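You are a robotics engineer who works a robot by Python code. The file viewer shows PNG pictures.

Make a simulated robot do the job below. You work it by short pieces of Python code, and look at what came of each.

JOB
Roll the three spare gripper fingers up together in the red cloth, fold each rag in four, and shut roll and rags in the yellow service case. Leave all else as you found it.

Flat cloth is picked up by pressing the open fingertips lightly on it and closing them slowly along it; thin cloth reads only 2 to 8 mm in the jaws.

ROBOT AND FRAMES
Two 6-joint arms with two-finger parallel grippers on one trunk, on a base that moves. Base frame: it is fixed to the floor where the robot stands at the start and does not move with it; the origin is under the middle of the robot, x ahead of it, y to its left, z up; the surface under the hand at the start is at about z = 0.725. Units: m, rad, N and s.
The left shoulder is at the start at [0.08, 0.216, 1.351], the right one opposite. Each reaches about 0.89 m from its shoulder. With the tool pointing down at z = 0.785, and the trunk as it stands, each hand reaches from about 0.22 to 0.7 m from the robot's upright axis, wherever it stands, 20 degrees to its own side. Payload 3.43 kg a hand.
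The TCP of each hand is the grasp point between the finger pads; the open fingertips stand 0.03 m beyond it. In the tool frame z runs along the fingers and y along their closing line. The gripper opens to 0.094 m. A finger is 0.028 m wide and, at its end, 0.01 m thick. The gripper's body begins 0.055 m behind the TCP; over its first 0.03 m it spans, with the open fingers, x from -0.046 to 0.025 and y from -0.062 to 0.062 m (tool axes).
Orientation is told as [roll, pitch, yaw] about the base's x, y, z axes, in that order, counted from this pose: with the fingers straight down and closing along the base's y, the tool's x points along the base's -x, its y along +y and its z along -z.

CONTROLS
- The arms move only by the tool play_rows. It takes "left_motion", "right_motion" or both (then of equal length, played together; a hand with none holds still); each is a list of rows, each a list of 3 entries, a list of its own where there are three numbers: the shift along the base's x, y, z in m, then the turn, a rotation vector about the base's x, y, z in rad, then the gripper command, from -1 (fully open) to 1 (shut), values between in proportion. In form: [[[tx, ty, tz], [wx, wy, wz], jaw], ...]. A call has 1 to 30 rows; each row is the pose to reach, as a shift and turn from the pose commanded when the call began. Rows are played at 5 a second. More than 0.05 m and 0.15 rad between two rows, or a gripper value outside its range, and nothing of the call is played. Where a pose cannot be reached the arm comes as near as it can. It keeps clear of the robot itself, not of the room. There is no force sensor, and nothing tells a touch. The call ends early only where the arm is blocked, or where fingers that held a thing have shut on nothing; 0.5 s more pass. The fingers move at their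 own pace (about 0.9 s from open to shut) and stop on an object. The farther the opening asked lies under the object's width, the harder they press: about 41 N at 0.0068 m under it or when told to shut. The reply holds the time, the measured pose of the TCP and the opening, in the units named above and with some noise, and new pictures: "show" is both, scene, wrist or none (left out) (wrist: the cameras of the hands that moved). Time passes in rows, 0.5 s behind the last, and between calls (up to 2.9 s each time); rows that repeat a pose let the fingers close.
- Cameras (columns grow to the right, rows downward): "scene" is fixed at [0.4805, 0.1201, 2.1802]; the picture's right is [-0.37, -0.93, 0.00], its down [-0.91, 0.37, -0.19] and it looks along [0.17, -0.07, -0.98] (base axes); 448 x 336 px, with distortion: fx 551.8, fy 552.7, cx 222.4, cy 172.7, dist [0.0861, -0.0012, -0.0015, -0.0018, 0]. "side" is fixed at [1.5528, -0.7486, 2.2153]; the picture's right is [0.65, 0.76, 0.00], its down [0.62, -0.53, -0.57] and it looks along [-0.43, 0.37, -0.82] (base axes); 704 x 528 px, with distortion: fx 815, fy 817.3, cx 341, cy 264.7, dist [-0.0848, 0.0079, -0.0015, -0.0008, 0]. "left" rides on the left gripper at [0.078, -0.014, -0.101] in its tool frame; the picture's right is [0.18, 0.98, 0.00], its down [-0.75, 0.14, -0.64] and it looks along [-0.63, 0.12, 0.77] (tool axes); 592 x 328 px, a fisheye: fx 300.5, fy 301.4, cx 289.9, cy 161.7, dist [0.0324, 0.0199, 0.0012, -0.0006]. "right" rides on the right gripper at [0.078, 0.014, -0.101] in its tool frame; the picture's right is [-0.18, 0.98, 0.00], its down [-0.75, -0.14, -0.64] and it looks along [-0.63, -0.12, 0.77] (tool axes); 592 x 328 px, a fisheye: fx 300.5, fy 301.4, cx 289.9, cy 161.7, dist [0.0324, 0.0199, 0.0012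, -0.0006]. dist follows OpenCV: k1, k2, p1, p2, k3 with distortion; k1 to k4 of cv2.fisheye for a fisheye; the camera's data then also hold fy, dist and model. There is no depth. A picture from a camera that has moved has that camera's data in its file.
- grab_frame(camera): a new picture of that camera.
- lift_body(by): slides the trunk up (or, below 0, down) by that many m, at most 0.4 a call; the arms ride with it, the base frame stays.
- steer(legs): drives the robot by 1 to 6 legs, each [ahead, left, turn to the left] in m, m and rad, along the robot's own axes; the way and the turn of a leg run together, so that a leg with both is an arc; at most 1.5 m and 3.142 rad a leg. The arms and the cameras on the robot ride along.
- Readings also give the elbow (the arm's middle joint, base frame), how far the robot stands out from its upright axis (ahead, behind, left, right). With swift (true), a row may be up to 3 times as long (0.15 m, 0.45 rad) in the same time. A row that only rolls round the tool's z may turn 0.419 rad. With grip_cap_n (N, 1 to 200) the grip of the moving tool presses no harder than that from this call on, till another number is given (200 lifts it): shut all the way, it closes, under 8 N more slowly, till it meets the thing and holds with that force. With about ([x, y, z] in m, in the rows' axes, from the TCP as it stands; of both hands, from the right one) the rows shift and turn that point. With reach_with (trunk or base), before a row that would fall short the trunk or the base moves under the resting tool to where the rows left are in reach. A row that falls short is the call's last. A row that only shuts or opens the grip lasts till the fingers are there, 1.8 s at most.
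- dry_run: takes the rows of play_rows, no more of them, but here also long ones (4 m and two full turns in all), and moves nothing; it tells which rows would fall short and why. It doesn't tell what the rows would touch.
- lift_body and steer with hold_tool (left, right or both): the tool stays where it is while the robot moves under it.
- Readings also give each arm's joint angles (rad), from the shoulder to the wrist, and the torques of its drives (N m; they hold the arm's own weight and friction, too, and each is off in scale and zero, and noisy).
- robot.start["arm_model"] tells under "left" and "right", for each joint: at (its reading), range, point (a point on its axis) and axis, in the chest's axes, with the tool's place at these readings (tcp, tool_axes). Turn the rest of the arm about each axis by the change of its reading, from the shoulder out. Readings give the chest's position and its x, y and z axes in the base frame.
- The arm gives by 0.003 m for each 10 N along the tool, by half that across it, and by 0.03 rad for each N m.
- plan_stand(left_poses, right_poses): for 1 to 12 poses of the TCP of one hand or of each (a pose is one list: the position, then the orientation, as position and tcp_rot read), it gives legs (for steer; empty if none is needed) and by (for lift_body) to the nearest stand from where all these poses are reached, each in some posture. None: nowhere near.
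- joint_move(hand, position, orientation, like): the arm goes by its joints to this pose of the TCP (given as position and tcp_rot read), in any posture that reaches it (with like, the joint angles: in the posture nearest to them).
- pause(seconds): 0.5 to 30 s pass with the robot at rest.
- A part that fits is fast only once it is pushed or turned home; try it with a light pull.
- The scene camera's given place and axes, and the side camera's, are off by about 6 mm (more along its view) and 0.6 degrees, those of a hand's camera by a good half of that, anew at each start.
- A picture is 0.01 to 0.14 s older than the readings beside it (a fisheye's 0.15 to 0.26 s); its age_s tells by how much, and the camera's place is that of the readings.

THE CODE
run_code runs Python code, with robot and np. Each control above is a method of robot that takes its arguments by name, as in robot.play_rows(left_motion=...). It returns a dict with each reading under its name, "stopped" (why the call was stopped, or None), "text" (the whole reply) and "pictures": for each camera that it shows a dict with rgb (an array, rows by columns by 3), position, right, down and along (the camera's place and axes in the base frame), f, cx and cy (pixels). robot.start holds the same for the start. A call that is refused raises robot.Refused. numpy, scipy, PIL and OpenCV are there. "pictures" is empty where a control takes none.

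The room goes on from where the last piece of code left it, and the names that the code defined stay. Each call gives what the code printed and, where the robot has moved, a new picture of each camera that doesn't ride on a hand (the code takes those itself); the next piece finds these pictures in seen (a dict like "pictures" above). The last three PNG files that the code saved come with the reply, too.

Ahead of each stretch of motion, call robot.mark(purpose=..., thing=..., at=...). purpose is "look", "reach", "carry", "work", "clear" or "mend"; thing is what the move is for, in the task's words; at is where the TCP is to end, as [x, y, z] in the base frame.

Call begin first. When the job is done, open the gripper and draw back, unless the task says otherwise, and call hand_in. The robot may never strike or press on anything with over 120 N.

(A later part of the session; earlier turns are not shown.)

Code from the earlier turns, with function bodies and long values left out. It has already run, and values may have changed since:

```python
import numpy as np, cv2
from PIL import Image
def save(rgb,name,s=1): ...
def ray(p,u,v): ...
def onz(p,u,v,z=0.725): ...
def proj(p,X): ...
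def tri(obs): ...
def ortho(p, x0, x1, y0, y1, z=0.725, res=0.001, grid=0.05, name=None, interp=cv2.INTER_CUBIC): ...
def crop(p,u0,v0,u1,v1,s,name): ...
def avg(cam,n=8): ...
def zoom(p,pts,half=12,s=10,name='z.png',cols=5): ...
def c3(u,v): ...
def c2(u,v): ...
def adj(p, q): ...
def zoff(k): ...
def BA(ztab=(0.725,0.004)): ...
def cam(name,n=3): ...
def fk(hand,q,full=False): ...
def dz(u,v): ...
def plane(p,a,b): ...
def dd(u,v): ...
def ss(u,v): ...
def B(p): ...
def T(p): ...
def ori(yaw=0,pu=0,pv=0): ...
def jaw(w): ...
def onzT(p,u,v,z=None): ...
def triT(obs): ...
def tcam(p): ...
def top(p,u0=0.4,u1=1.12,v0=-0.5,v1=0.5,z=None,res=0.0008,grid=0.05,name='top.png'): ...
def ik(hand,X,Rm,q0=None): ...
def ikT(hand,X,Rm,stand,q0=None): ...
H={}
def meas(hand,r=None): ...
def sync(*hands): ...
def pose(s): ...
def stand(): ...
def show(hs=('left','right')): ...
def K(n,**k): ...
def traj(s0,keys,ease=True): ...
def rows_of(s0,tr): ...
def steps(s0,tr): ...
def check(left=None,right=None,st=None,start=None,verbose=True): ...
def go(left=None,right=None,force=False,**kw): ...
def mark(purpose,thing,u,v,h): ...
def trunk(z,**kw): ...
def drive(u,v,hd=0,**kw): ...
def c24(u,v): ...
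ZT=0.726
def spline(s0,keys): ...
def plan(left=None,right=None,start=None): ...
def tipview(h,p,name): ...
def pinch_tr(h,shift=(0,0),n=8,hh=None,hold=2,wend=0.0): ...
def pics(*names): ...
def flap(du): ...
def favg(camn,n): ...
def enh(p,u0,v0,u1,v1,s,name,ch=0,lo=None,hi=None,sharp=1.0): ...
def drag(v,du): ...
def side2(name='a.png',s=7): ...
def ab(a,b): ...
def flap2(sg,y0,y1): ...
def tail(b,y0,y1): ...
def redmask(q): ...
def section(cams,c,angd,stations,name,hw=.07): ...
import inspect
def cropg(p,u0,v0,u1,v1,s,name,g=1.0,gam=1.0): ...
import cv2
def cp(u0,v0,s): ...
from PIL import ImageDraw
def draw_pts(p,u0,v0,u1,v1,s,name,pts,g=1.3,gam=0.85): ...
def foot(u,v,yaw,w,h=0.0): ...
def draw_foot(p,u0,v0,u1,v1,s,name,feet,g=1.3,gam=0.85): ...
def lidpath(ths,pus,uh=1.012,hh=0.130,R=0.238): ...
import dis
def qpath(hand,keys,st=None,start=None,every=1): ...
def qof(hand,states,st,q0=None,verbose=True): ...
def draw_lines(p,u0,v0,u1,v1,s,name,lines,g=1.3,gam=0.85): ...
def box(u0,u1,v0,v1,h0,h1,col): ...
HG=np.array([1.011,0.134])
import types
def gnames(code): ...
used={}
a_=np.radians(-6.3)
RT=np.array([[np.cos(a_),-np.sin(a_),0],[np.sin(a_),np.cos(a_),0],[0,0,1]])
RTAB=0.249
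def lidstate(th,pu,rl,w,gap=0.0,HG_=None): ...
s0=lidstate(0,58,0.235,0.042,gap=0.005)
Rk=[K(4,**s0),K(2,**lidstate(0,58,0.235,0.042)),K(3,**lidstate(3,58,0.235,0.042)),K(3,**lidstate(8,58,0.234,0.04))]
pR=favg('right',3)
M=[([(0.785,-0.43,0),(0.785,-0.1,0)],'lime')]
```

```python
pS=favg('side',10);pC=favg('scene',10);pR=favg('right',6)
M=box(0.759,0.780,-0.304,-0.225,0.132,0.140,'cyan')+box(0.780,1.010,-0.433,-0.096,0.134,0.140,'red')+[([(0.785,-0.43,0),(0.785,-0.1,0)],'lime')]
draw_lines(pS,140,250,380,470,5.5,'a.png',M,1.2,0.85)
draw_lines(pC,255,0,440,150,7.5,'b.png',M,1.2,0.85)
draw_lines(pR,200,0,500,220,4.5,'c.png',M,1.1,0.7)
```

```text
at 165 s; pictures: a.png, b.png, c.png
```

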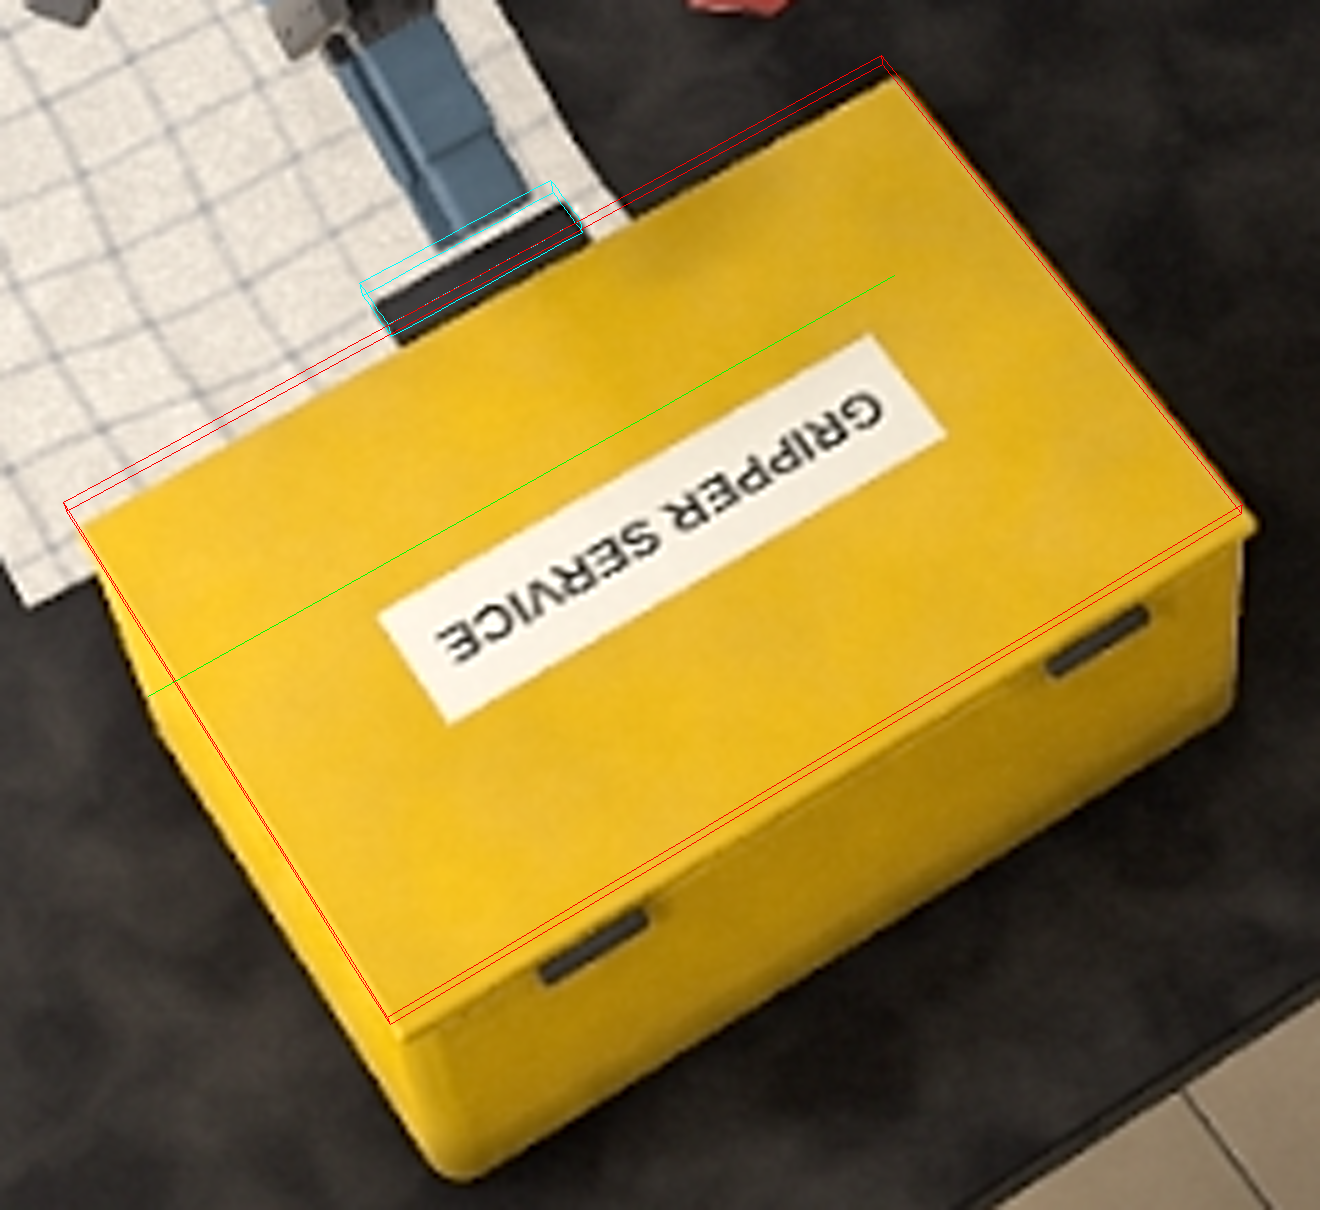

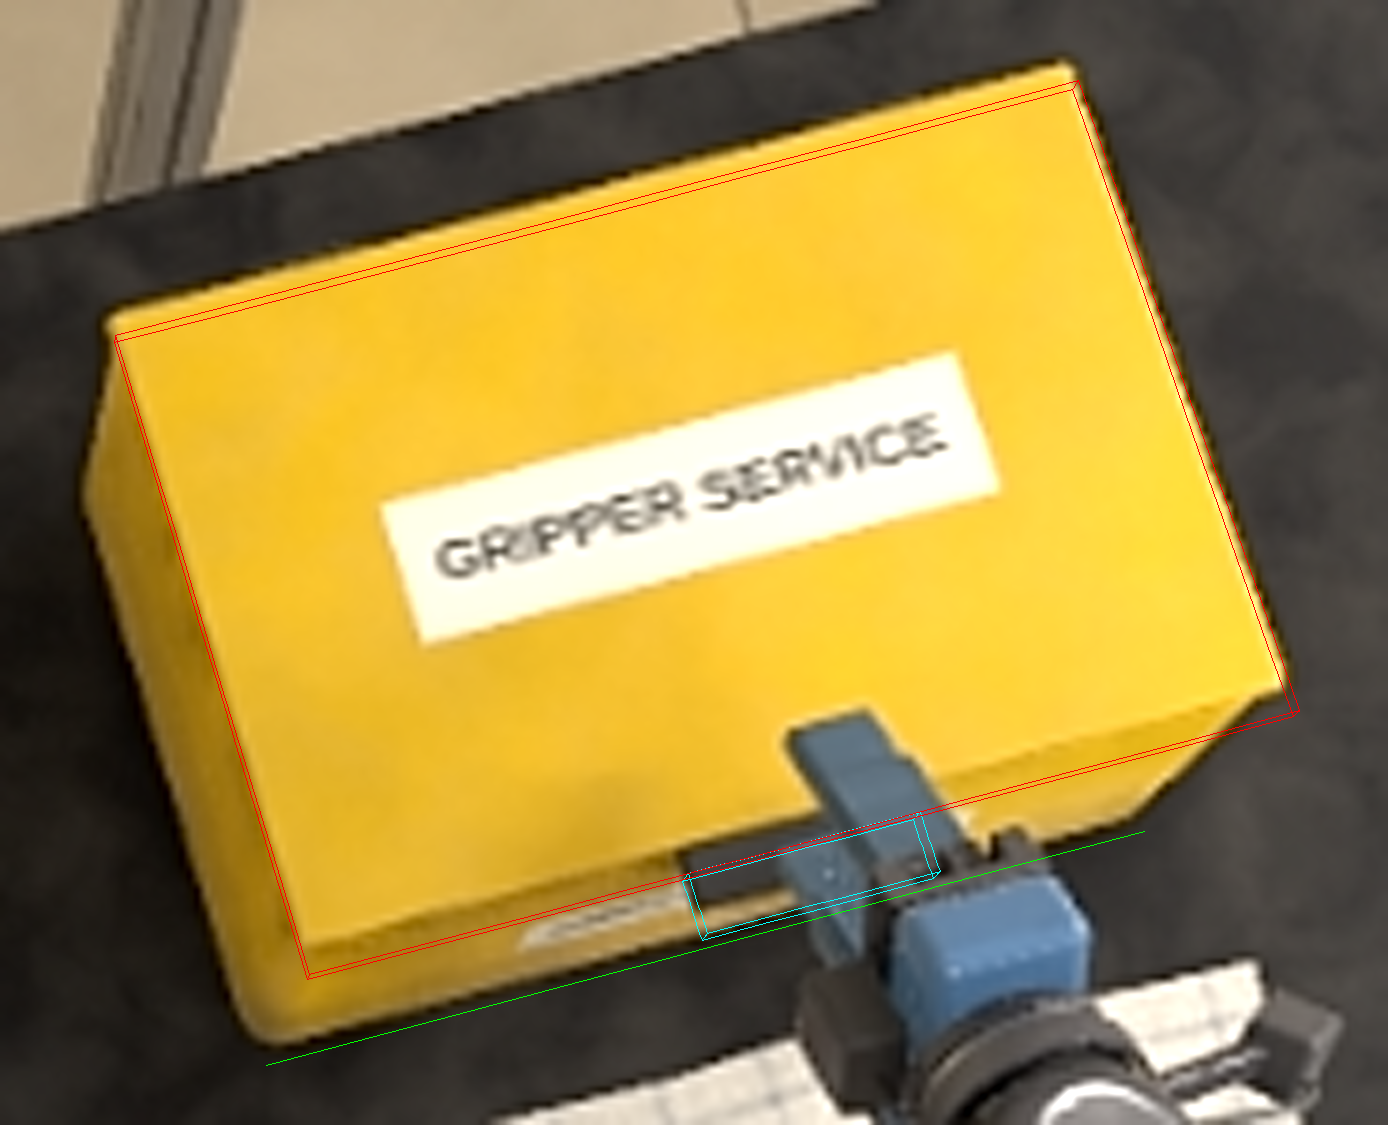

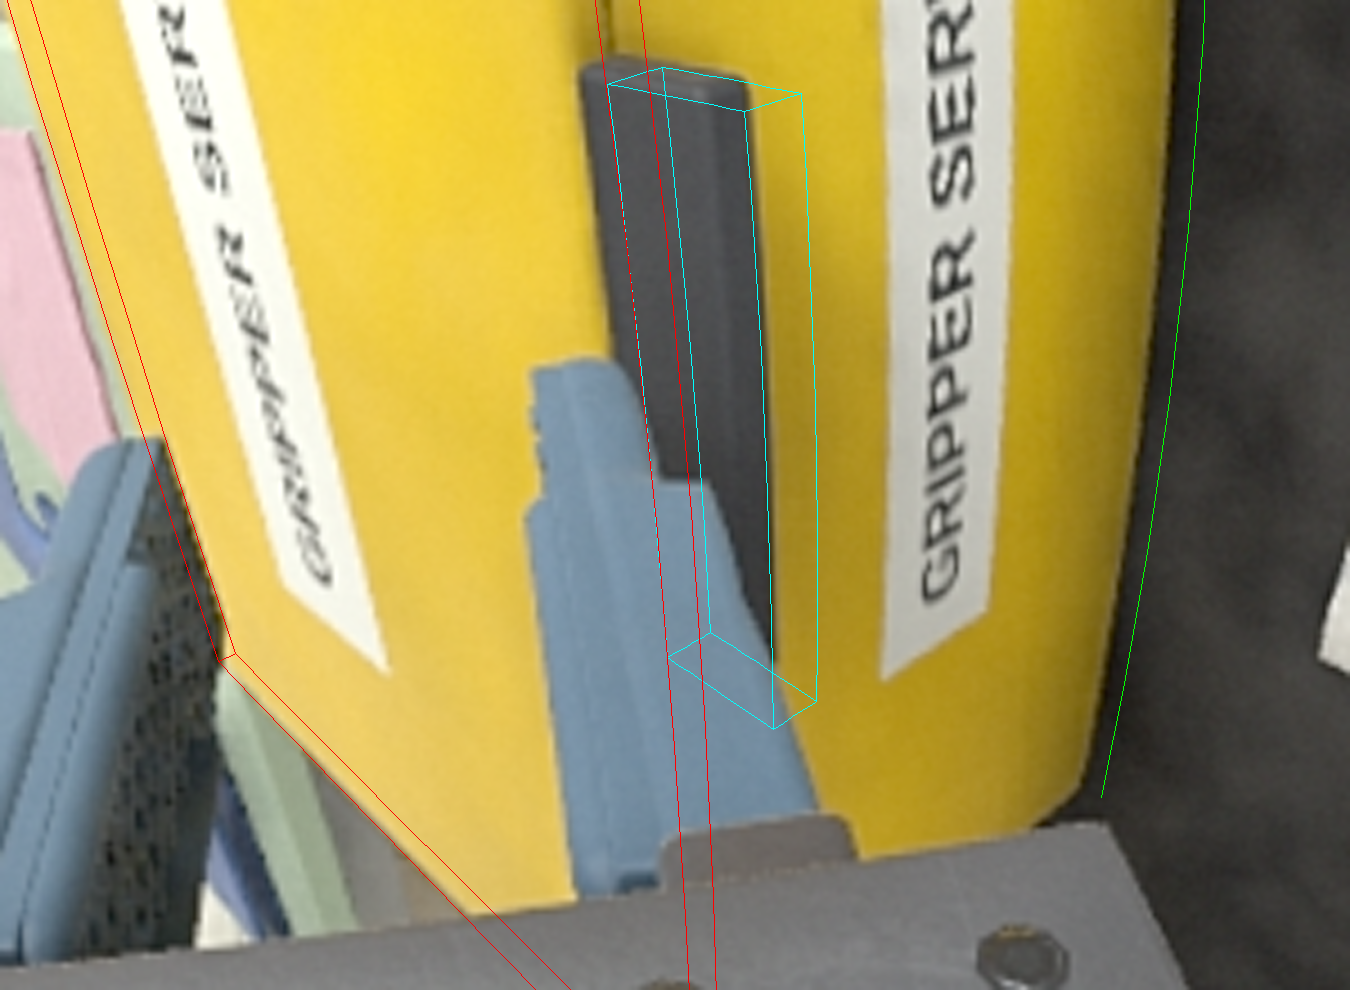

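```python
HG=np.array([1.017,0.134])
Rk=[K(2,u=0.755,h=0.168,v=-0.258,pu=61),K(2,u=0.747,h=0.142,v=-0.248,pu=67,w=0.036),K(2,u=0.765,h=0.1325,v=-0.243,pu=70),K(2,u=0.7865,h=0.132)]
print(check(None,Rk))
tr,_=plan(None,Rk)
_=qof('right',tr['right'],stand())
print(robot.dry_run(right_motion=rows_of(H['right'],tr['right']))['text'])
```

```text
right rows 8 step 0.019 0.052 unreach [] 0.0 elbowq 1.65..1.94 wristq -0.55 roll -2.49..-1.90 elbow zmin 1.06 vmax -0.21
True
[ 0.771 -0.262  0.172 90.    59.225  0.   ] q [ 0.17 -0.38  1.94  0.28 -0.55 -1.9 ] e0.000 el [ 0.26 -0.21  1.06] wr [ 0.57 -0.26  1.02]
[ 0.755 -0.258  0.168 90.    61.     0.   ] q [ 0.17 -0.43  1.94  0.33 -0.47 -1.95] e0.000 el [ 0.24 -0.21  1.07] wr [ 0.55 -0.26  1.01]
[ 0.749 -0.253  0.155 90.    64.     0.   ] q [ 0.15 -0.45  1.87  0.42 -0.34 -2.04] e0.000 el [ 0.23 -0.21  1.07] wr [ 0.54 -0.25  0.98]
[ 0.747 -0.248  0.142 90.    67.     0.   ] q [ 0.13 -0.45  1.79  0.6  -0.21 -2.22] e0.000 el [ 0.23 -0.21  1.07] wr [ 0.53 -0.25  0.96]
[ 0.754 -0.245  0.136 90.    69.     0.   ] q [ 0.11 -0.43  1.73  0.79 -0.14 -2.4 ] e0.000 el [ 0.24 -0.21  1.07] wr [ 0.53 -0.24  0.95]
[ 0.765 -0.243  0.132 90.    70.     0.   ] q [ 0.09 -0.4   1.69  0.89 -0.11 -2.49] e0.000 el [ 0.25 -0.21  1.06] wr [ 0.54 -0.24  0.94]
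[ 0.777 -0.243  0.132 90.    70.     0.   ] q [ 0.09 -0.36  1.67  0.8  -0.12 -2.4 ] e0.000 el [ 0.26 -0.22  1.06] wr [ 0.56 -0.24  0.94]
[ 0.786 -0.243  0.132 90.    70.     0.   ] q [ 0.09 -0.34  1.65  0.74 -0.12 -2.34] e0.000 el [ 0.27 -0.22  1.06] wr [ 0.57 -0.24  0.94]
every row is in reach
at 165 s; pictures: scene, side
```

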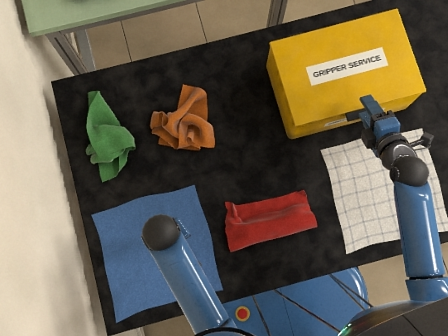

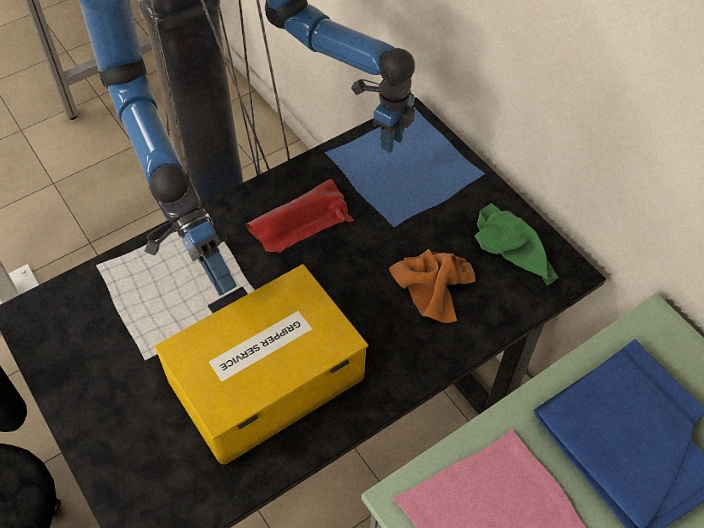

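```python
mark('mend','lid of the yellow service case',0.7865,-0.243,0.132)
go(None,[K(3,u=0.748,h=0.172,v=-0.248,pu=65,w=0.036)])
trunk(1.37)
print(H)
Rk=[K(3,u=0.7865,h=0.1315,v=-0.243,pu=68)]
print(check(None,Rk))
go(None,Rk)
pR=favg('right',4)
M=box(0.768,0.789,-0.304,-0.225,0.131,0.139,'cyan')+[([(0.793,-0.43,0),(0.793,-0.1,0)],'lime')]
draw_lines(pR,150,0,450,220,4.5,'a.png',M,1.1,0.7)
```

```text
right meas [0.7481, -0.2482, 0.1718, 90.1, 65.2, 0.2, 0.0365] err mm [ 0.1 -0.2 -0.2] tq [-0.17, -0.03, 0.78, 7.95, -0.08, 0.92, -0.09]
t 165.9 stand [ 0.276 -0.009 -0.027  1.41 ] stopped None
left meas [0.5993, 0.27, 0.0605, 19.9, -0.1, -0.1, 0.029] err mm [0. 0. 0.] tq [0.18, 3.35, -0.03, 6.59, 0.01, 0.06, -0.04]
right meas [0.7477, -0.248, 0.1323, 90.1, 65.1, 0.2, 0.0365] err mm [0. 0. 0.] tq [-0.13, 0.72, 0.74, 7.42, 0.02, 1.11, -0.17]
t 167.0 stand [ 0.275 -0.009 -0.027  1.371] stopped None
{'left': array([ 0.59934401,  0.2700269 ,  0.06050012, 19.87921434, -0.06879782,
       -0.14672864,  0.03      ]), 'right': array([ 7.47677751e-01, -2.47953692e-01,  1.32263255e-01,  9.00505988e+01,
        6.50877484e+01,  2.01010692e-01,  3.60000000e-02])}
right rows 3 step 0.016 0.021 unreach [] 0.0 elbowq 1.82..1.89 wristq -0.32 roll -1.95..-1.90 elbow zmin 1.02 vmax -0.21
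True
right meas [0.787, -0.2425, 0.1314, 90.2, 67.8, 0.1, 0.0365] err mm [ 0.5  0.5 -0.1] tq [-0.01, 1.44, 0.86, 7.91, -0.16, 1.03, -0.09]
t 168.0 stand [ 0.276 -0.009 -0.027  1.371] stopped None
at 168 s; pictures: scene, side, a.png
```

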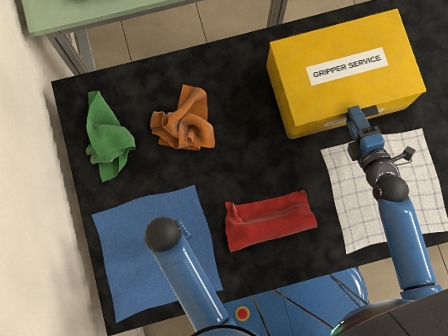

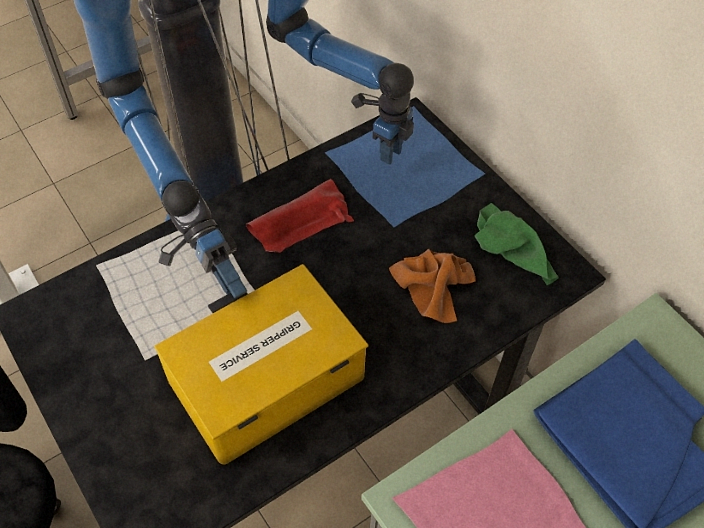

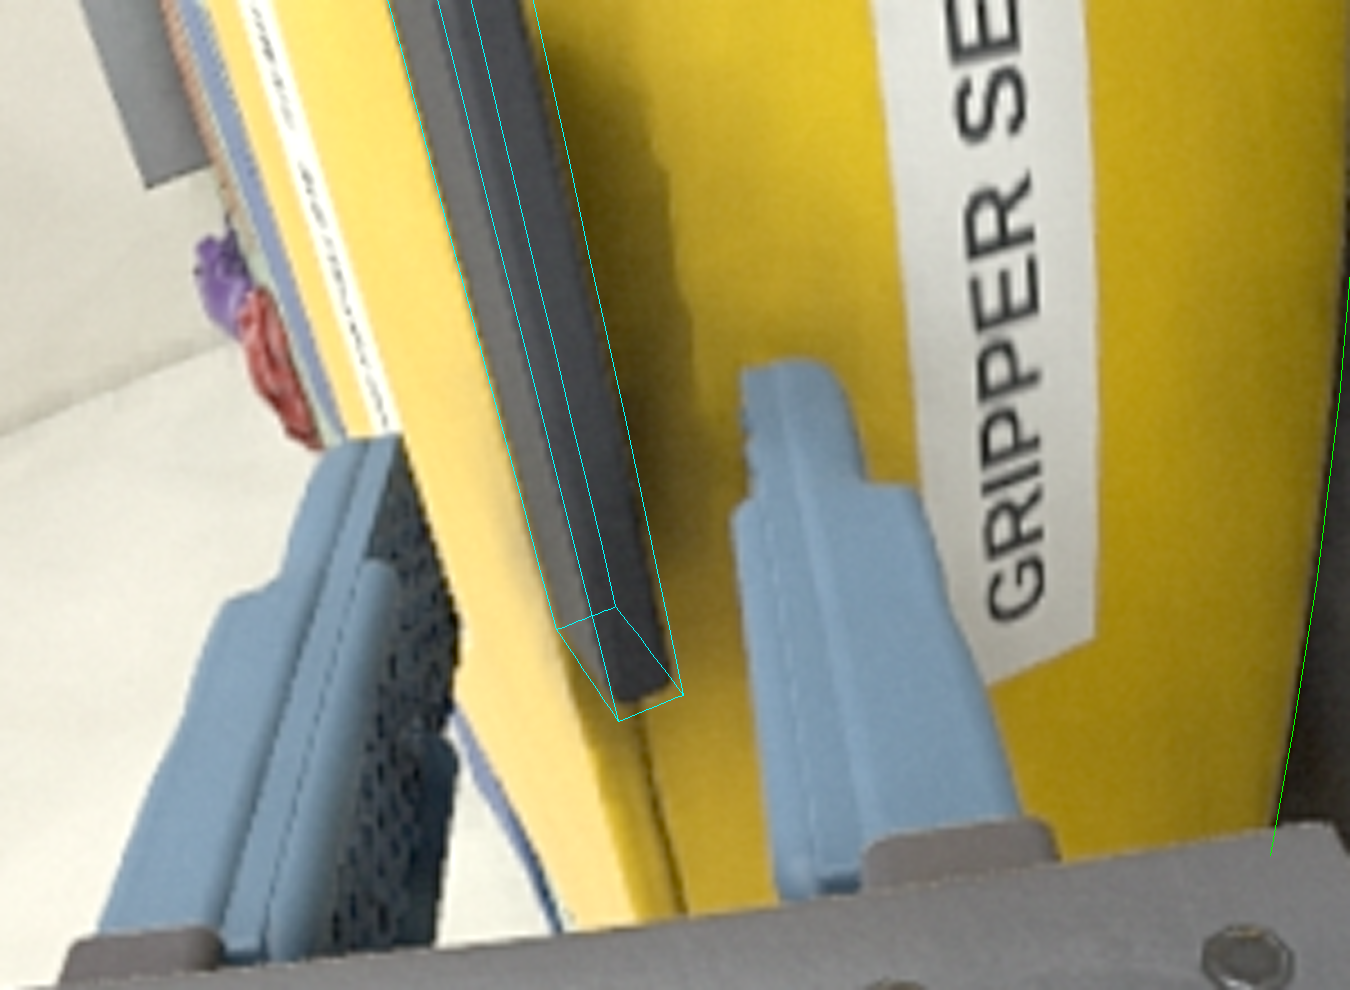

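```python
p0=favg('right',4);s0_=favg('side',6)
mark('work','lid of the yellow service case',0.786,-0.243,0.141)
go(None,[K(4,w=0.0,h=0.1322),K(1)])
go(None,[K(4,u=0.7858,h=0.1405)])
p1=favg('right',4);s1_=favg('side',6)
draw_lines(p1,150,0,480,220,4.2,'a.png',M,1.1,0.7)
d=np.abs(s1_['f32']-s0_['f32']).mean(2)
cv2.imwrite('b.png',cv2.resize(np.clip(d[240:480,130:390]*4,0,255).astype(np.uint8),None,fx=4,fy=4,interpolation=cv2.INTER_CUBIC))
```

```text
right meas [0.7871, -0.2428, 0.1321, 90.0, 68.8, 0.0, 0.014] err mm [ 0.6  0.2 -0.1] tq [-0.53, 2.48, 0.68, 8.64, -0.19, 1.01, -0.12]
t 170.1 stand [ 0.276 -0.01  -0.027  1.371] stopped None
right meas [0.7887, -0.243, 0.1387, 90.1, 68.7, 0.1, 0.0135] err mm [ 2.9 -0.  -1.8] tq [-0.08, 1.68, 0.77, 9.3, 0.02, 1.38, -0.22]
t 171.1 stand [ 0.277 -0.01  -0.016  1.371] stopped None
at 171 s; pictures: scene, side, a.png, b.png
```

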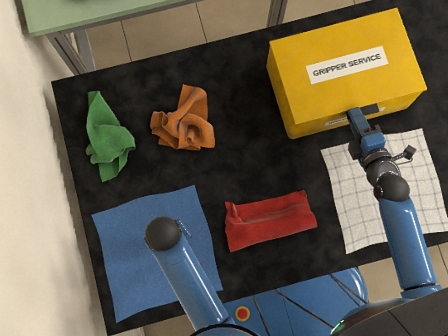

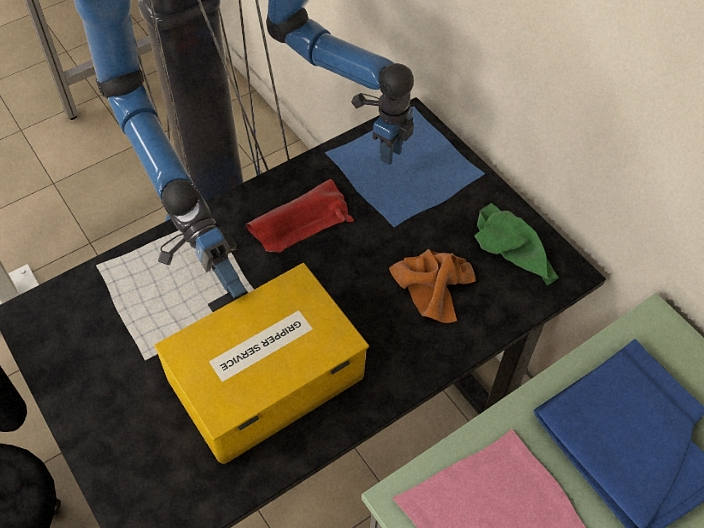

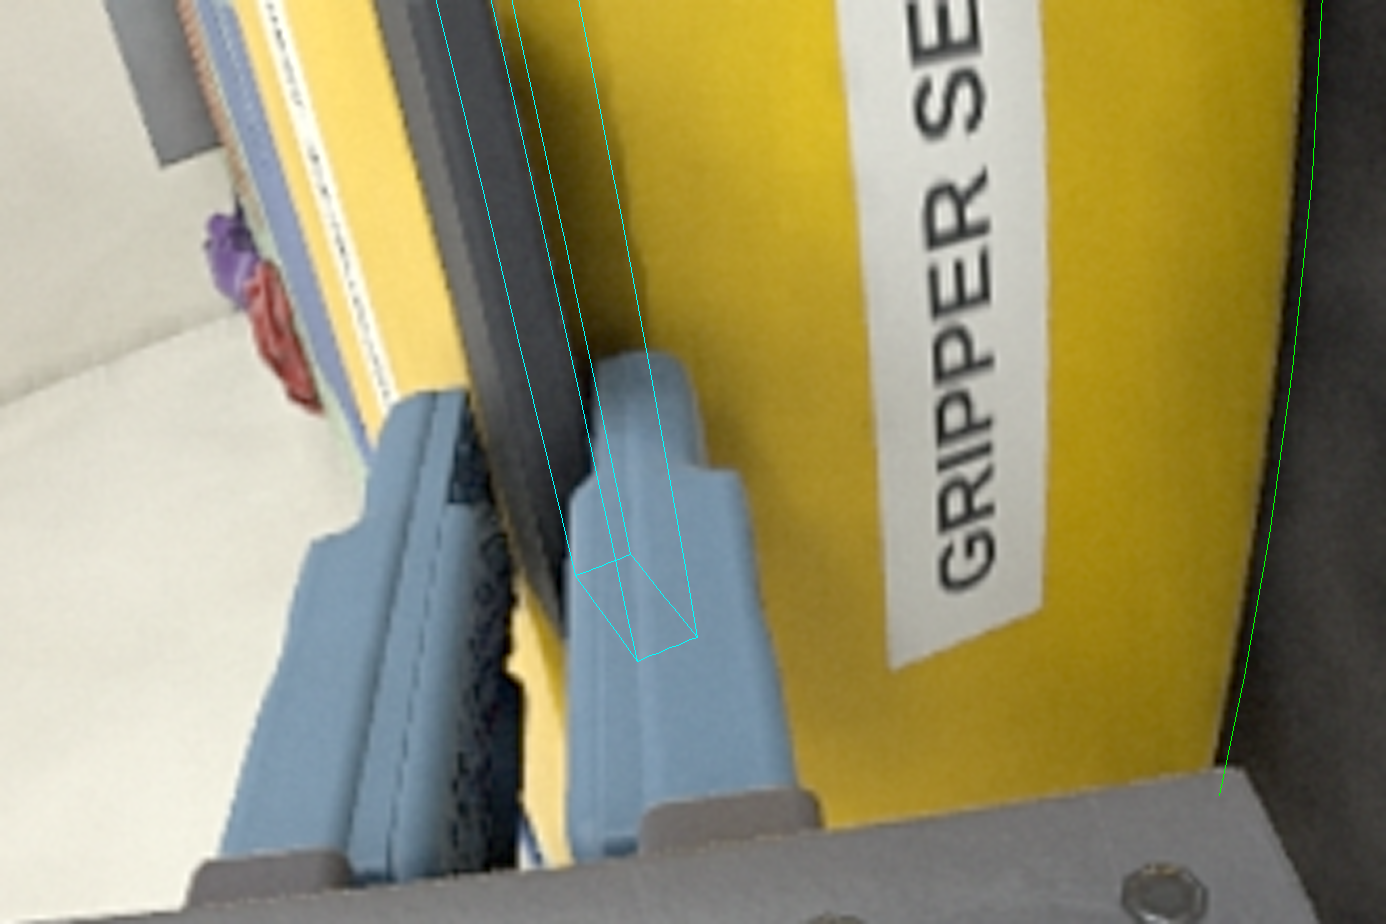

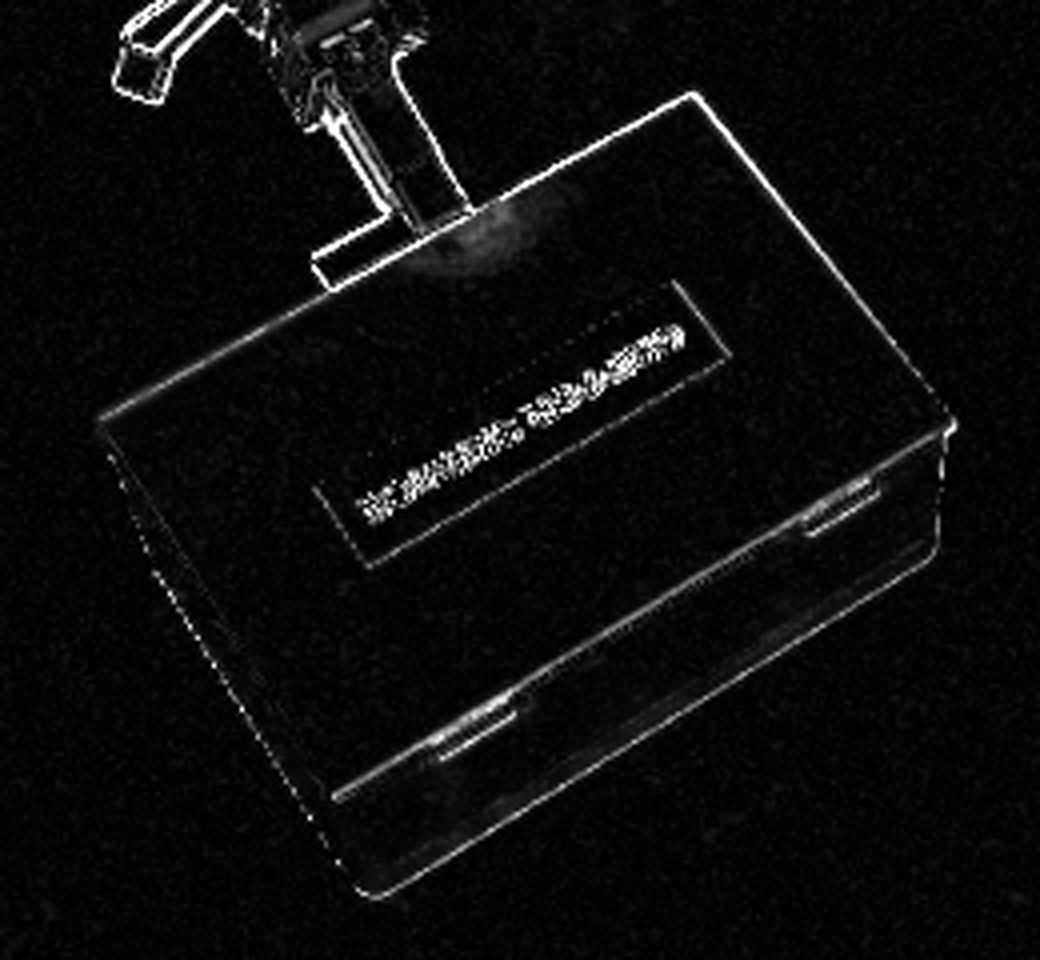

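```python
def onuT(p,x,y,u):
    a=onzT(p,x,y,ZT);o=T(np.array(p['position']));d=a-o
    X=o+d*(u-o[0])/d[0];return np.array([X[0],X[1],X[2]-ZT])
def wallview(p,u,v0,v1,h0,h1,res=0.0002):
    vs=np.arange(v1,v0,-res);hs=np.arange(h1,h0,-res)
    V,Hh=np.meshgrid(vs,hs);X=np.stack([np.full_like(V,u),V,Hh+ZT],-1).reshape(-1,3)
    q=np.array(proj(p,B(X))).reshape(V.shape+(2,)).astype(np.float32)
    return cv2.remap(p['f32'],q[...,0],q[...,1],cv2.INTER_CUBIC)
w0=wallview(p0,0.793,-0.30,-0.17,-0.01,0.16);w1=wallview(p1,0.795,-0.30,-0.17,-0.01,0.16)
im=Image.fromarray(np.clip(np.hstack([w0,w1])*1.2,0,255).astype(np.uint8));d=ImageDraw.Draw(im)
for h_ in np.arange(0,0.16,0.02): y_=(0.16-h_)/0.0002;d.line((0,y_,im.width,y_),fill='cyan');d.text((2,y_+1),'%.2f'%h_,fill='cyan')
im.save('a.png')
cropg(p1,150,0,330,230,6,'b.png',1.3,0.55)
```

```text
at 171 s; pictures: a.png, b.png
```

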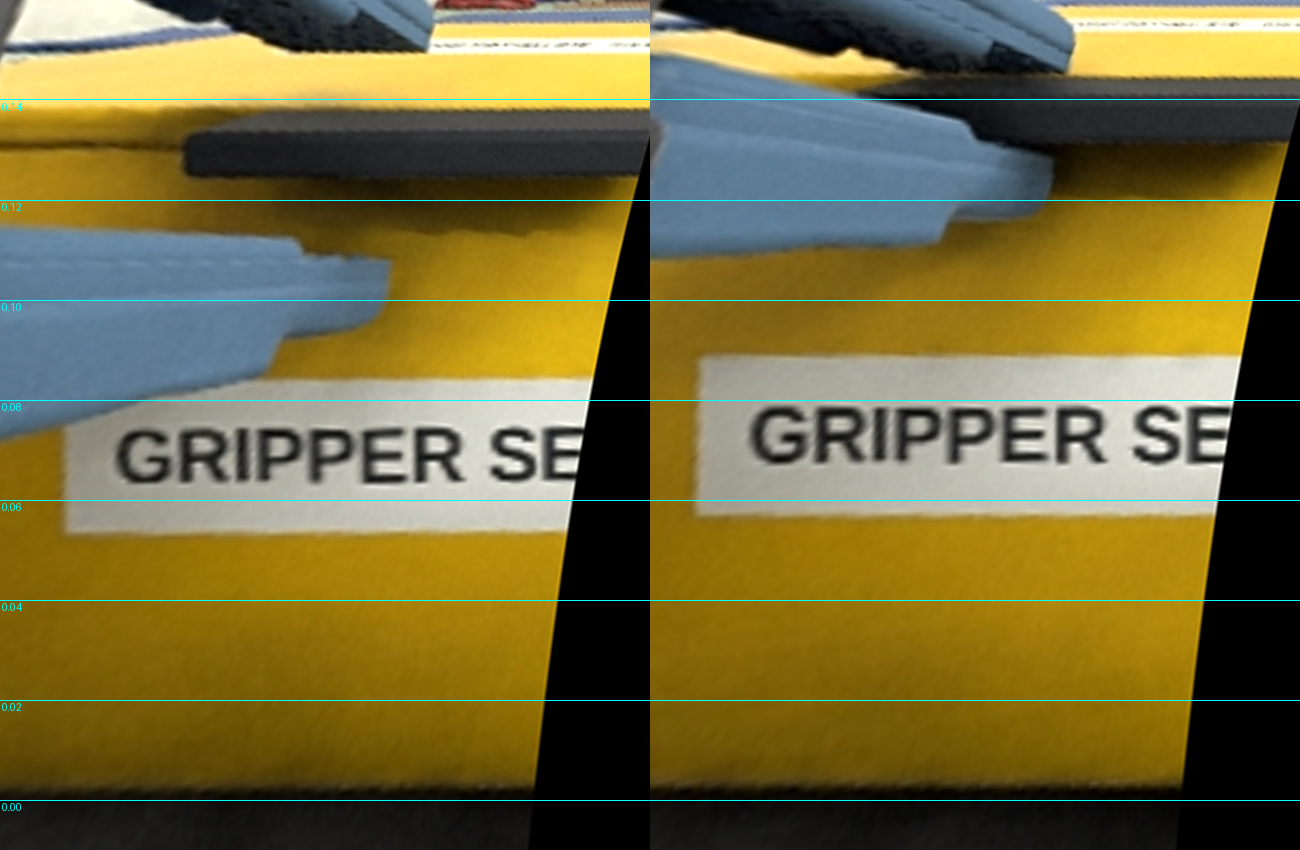

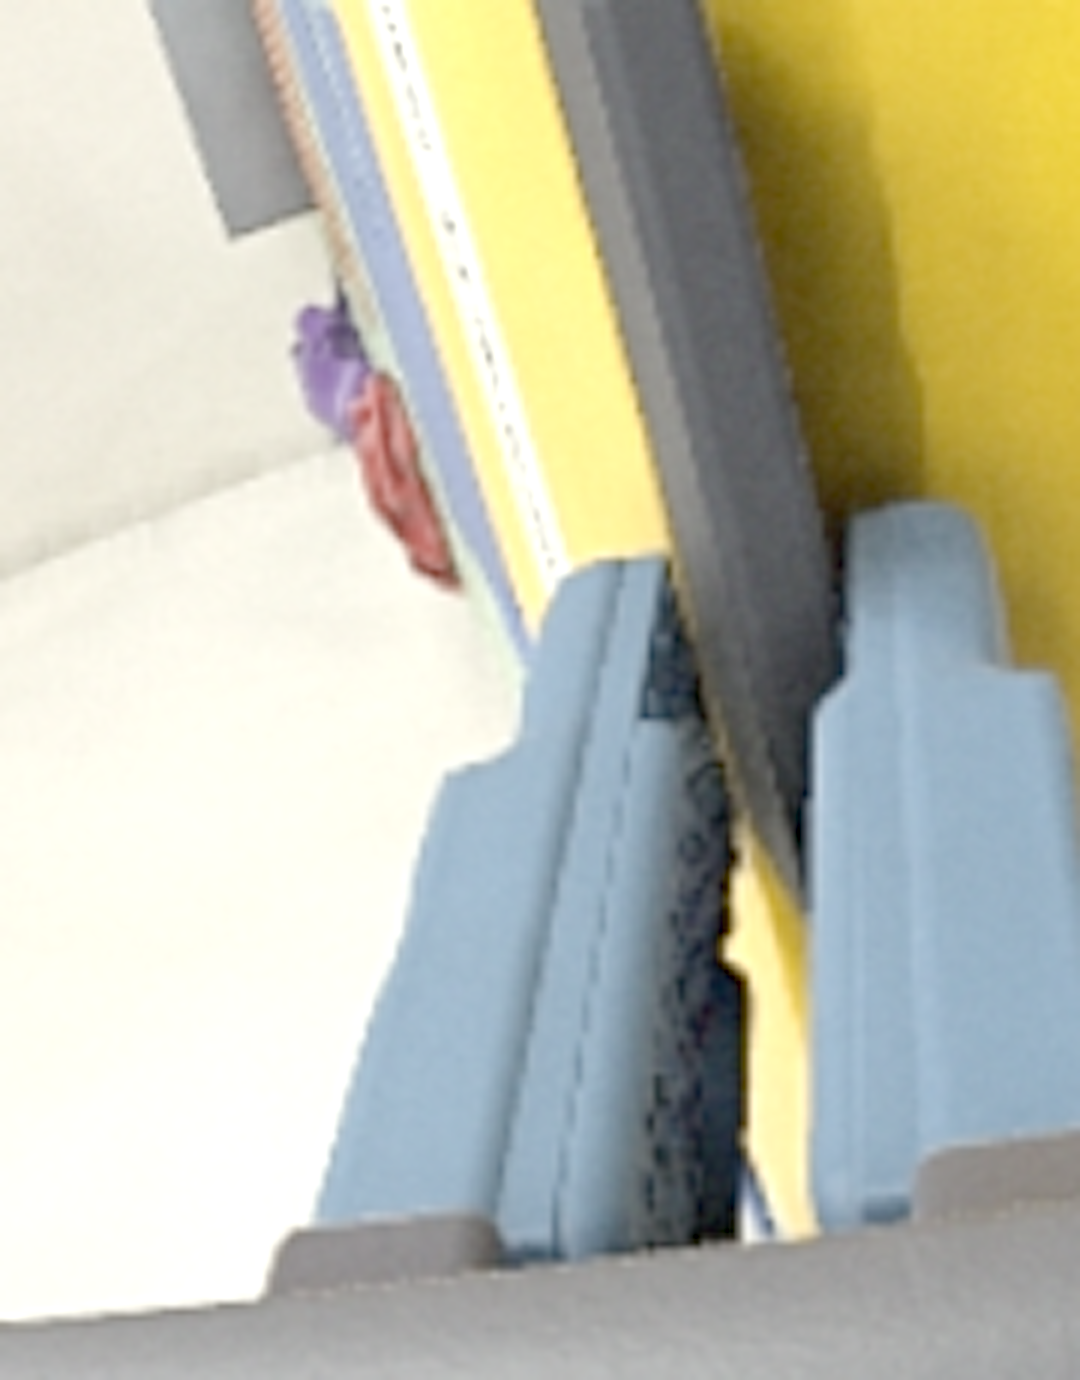

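```python
mark('work','lid of the yellow service case',0.778,-0.243,0.142)
go(None,[K(4,u=0.778,h=0.1415)])
p2=favg('right',4);s2_=favg('side',6)
w2=wallview(p2,0.79,-0.30,-0.17,-0.01,0.16)
im=Image.fromarray(np.clip(np.hstack([w1,w2])*1.2,0,255).astype(np.uint8));d=ImageDraw.Draw(im)
for h_ in np.arange(0,0.16,0.02): y_=(0.16-h_)/0.0002;d.line((0,y_,im.width,y_),fill='cyan');d.text((2,y_+1),'%.2f'%h_,fill='cyan')
im.save('a.png')
d=np.abs(s2_['f32']-s1_['f32']).mean(2)
cv2.imwrite('b.png',cv2.resize(np.clip(d[240:480,130:390]*4,0,255).astype(np.uint8),None,fx=4,fy=4,interpolation=cv2.INTER_CUBIC))
```

```text
right meas [0.7804, -0.2426, 0.1403, 90.2, 68.8, 0.2, 0.0135] err mm [ 2.4  0.4 -1.2] tq [0.22, 0.93, 0.75, 9.4, -0.25, 1.29, -0.03]
t 172.3 stand [ 0.277 -0.01  -0.027  1.371] stopped None
at 172 s; pictures: scene, side, a.png, b.png
```

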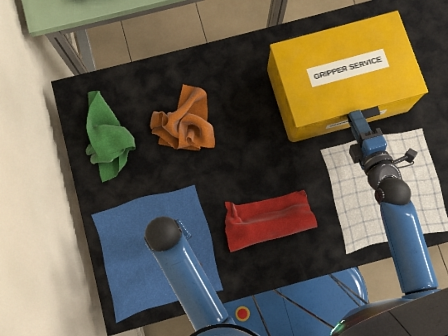

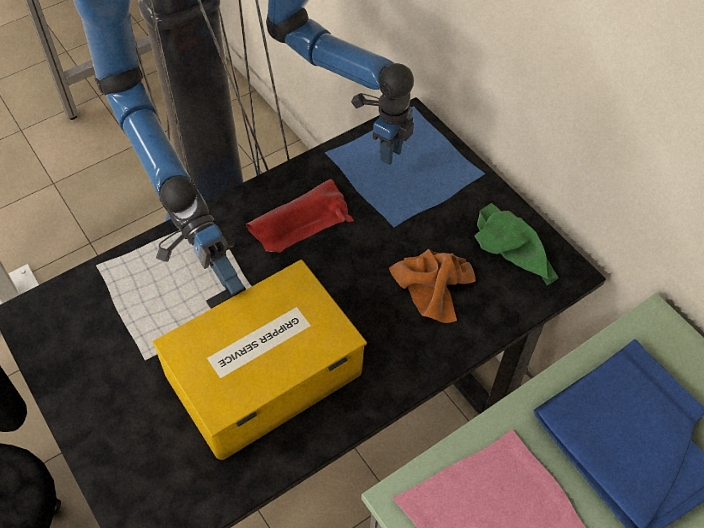

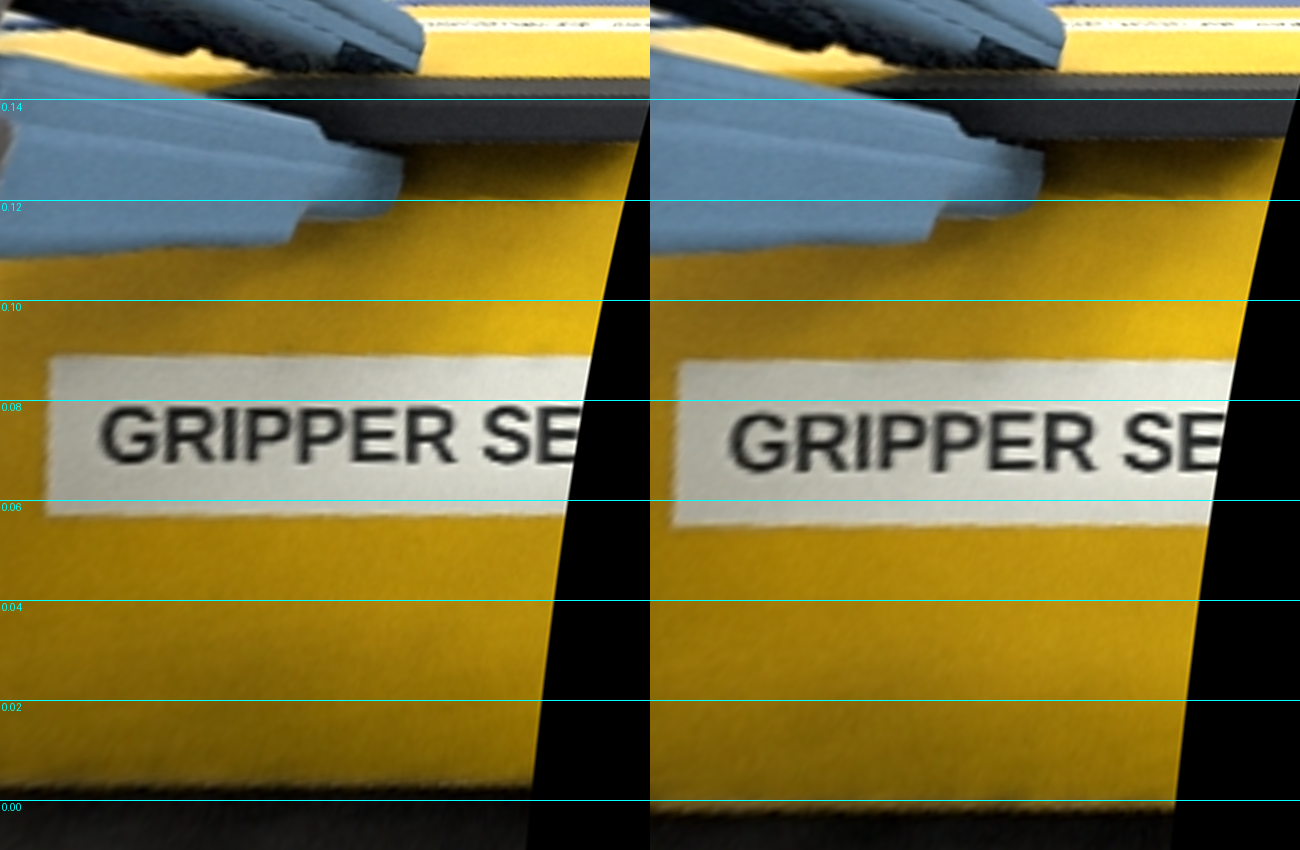

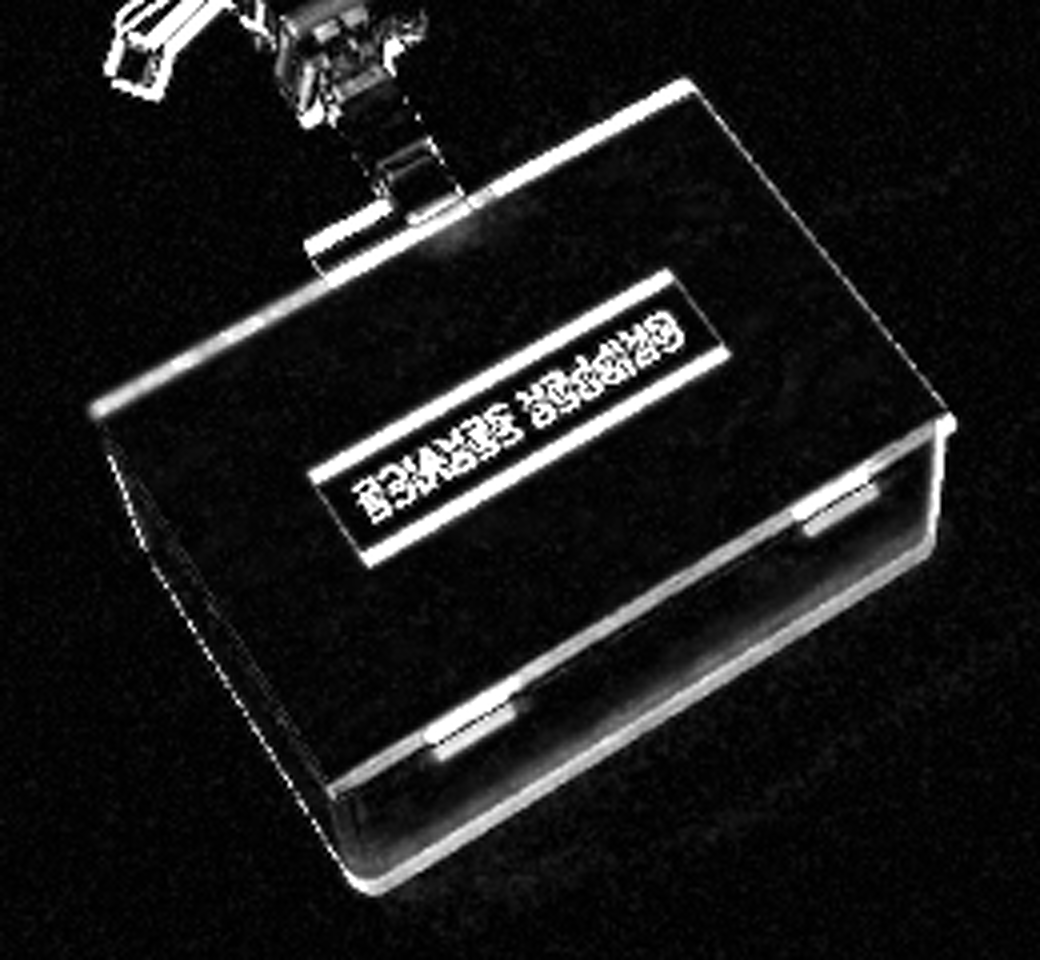

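```python
from scipy.spatial.transform import Rotation as Rot
from scipy.spatial import cKDTree
print(pose(np.array([0.7,0,0.1,90,68,0,0])))
print(pose(np.array([0.7,0,0.1,0,30,-30,0])))
dis.dis(ori)
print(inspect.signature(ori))
```

```text
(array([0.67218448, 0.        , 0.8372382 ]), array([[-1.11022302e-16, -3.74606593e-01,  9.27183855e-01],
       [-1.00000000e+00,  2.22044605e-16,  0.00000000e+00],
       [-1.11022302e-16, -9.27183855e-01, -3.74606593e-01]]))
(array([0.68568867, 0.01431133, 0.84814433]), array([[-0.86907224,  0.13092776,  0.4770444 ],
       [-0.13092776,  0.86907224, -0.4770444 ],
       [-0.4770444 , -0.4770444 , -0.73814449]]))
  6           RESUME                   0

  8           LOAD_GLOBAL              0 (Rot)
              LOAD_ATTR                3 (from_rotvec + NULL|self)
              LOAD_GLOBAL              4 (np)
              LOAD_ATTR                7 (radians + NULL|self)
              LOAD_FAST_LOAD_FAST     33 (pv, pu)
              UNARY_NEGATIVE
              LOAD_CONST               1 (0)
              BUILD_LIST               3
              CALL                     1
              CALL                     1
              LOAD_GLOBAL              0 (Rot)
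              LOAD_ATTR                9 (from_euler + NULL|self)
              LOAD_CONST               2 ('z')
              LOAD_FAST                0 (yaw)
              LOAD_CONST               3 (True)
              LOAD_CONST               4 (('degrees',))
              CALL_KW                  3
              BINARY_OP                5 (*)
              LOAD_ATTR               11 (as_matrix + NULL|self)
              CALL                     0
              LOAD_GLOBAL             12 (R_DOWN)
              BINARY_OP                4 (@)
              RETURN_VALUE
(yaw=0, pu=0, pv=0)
at 172 s; pictures: none, as the robot has not moved
```

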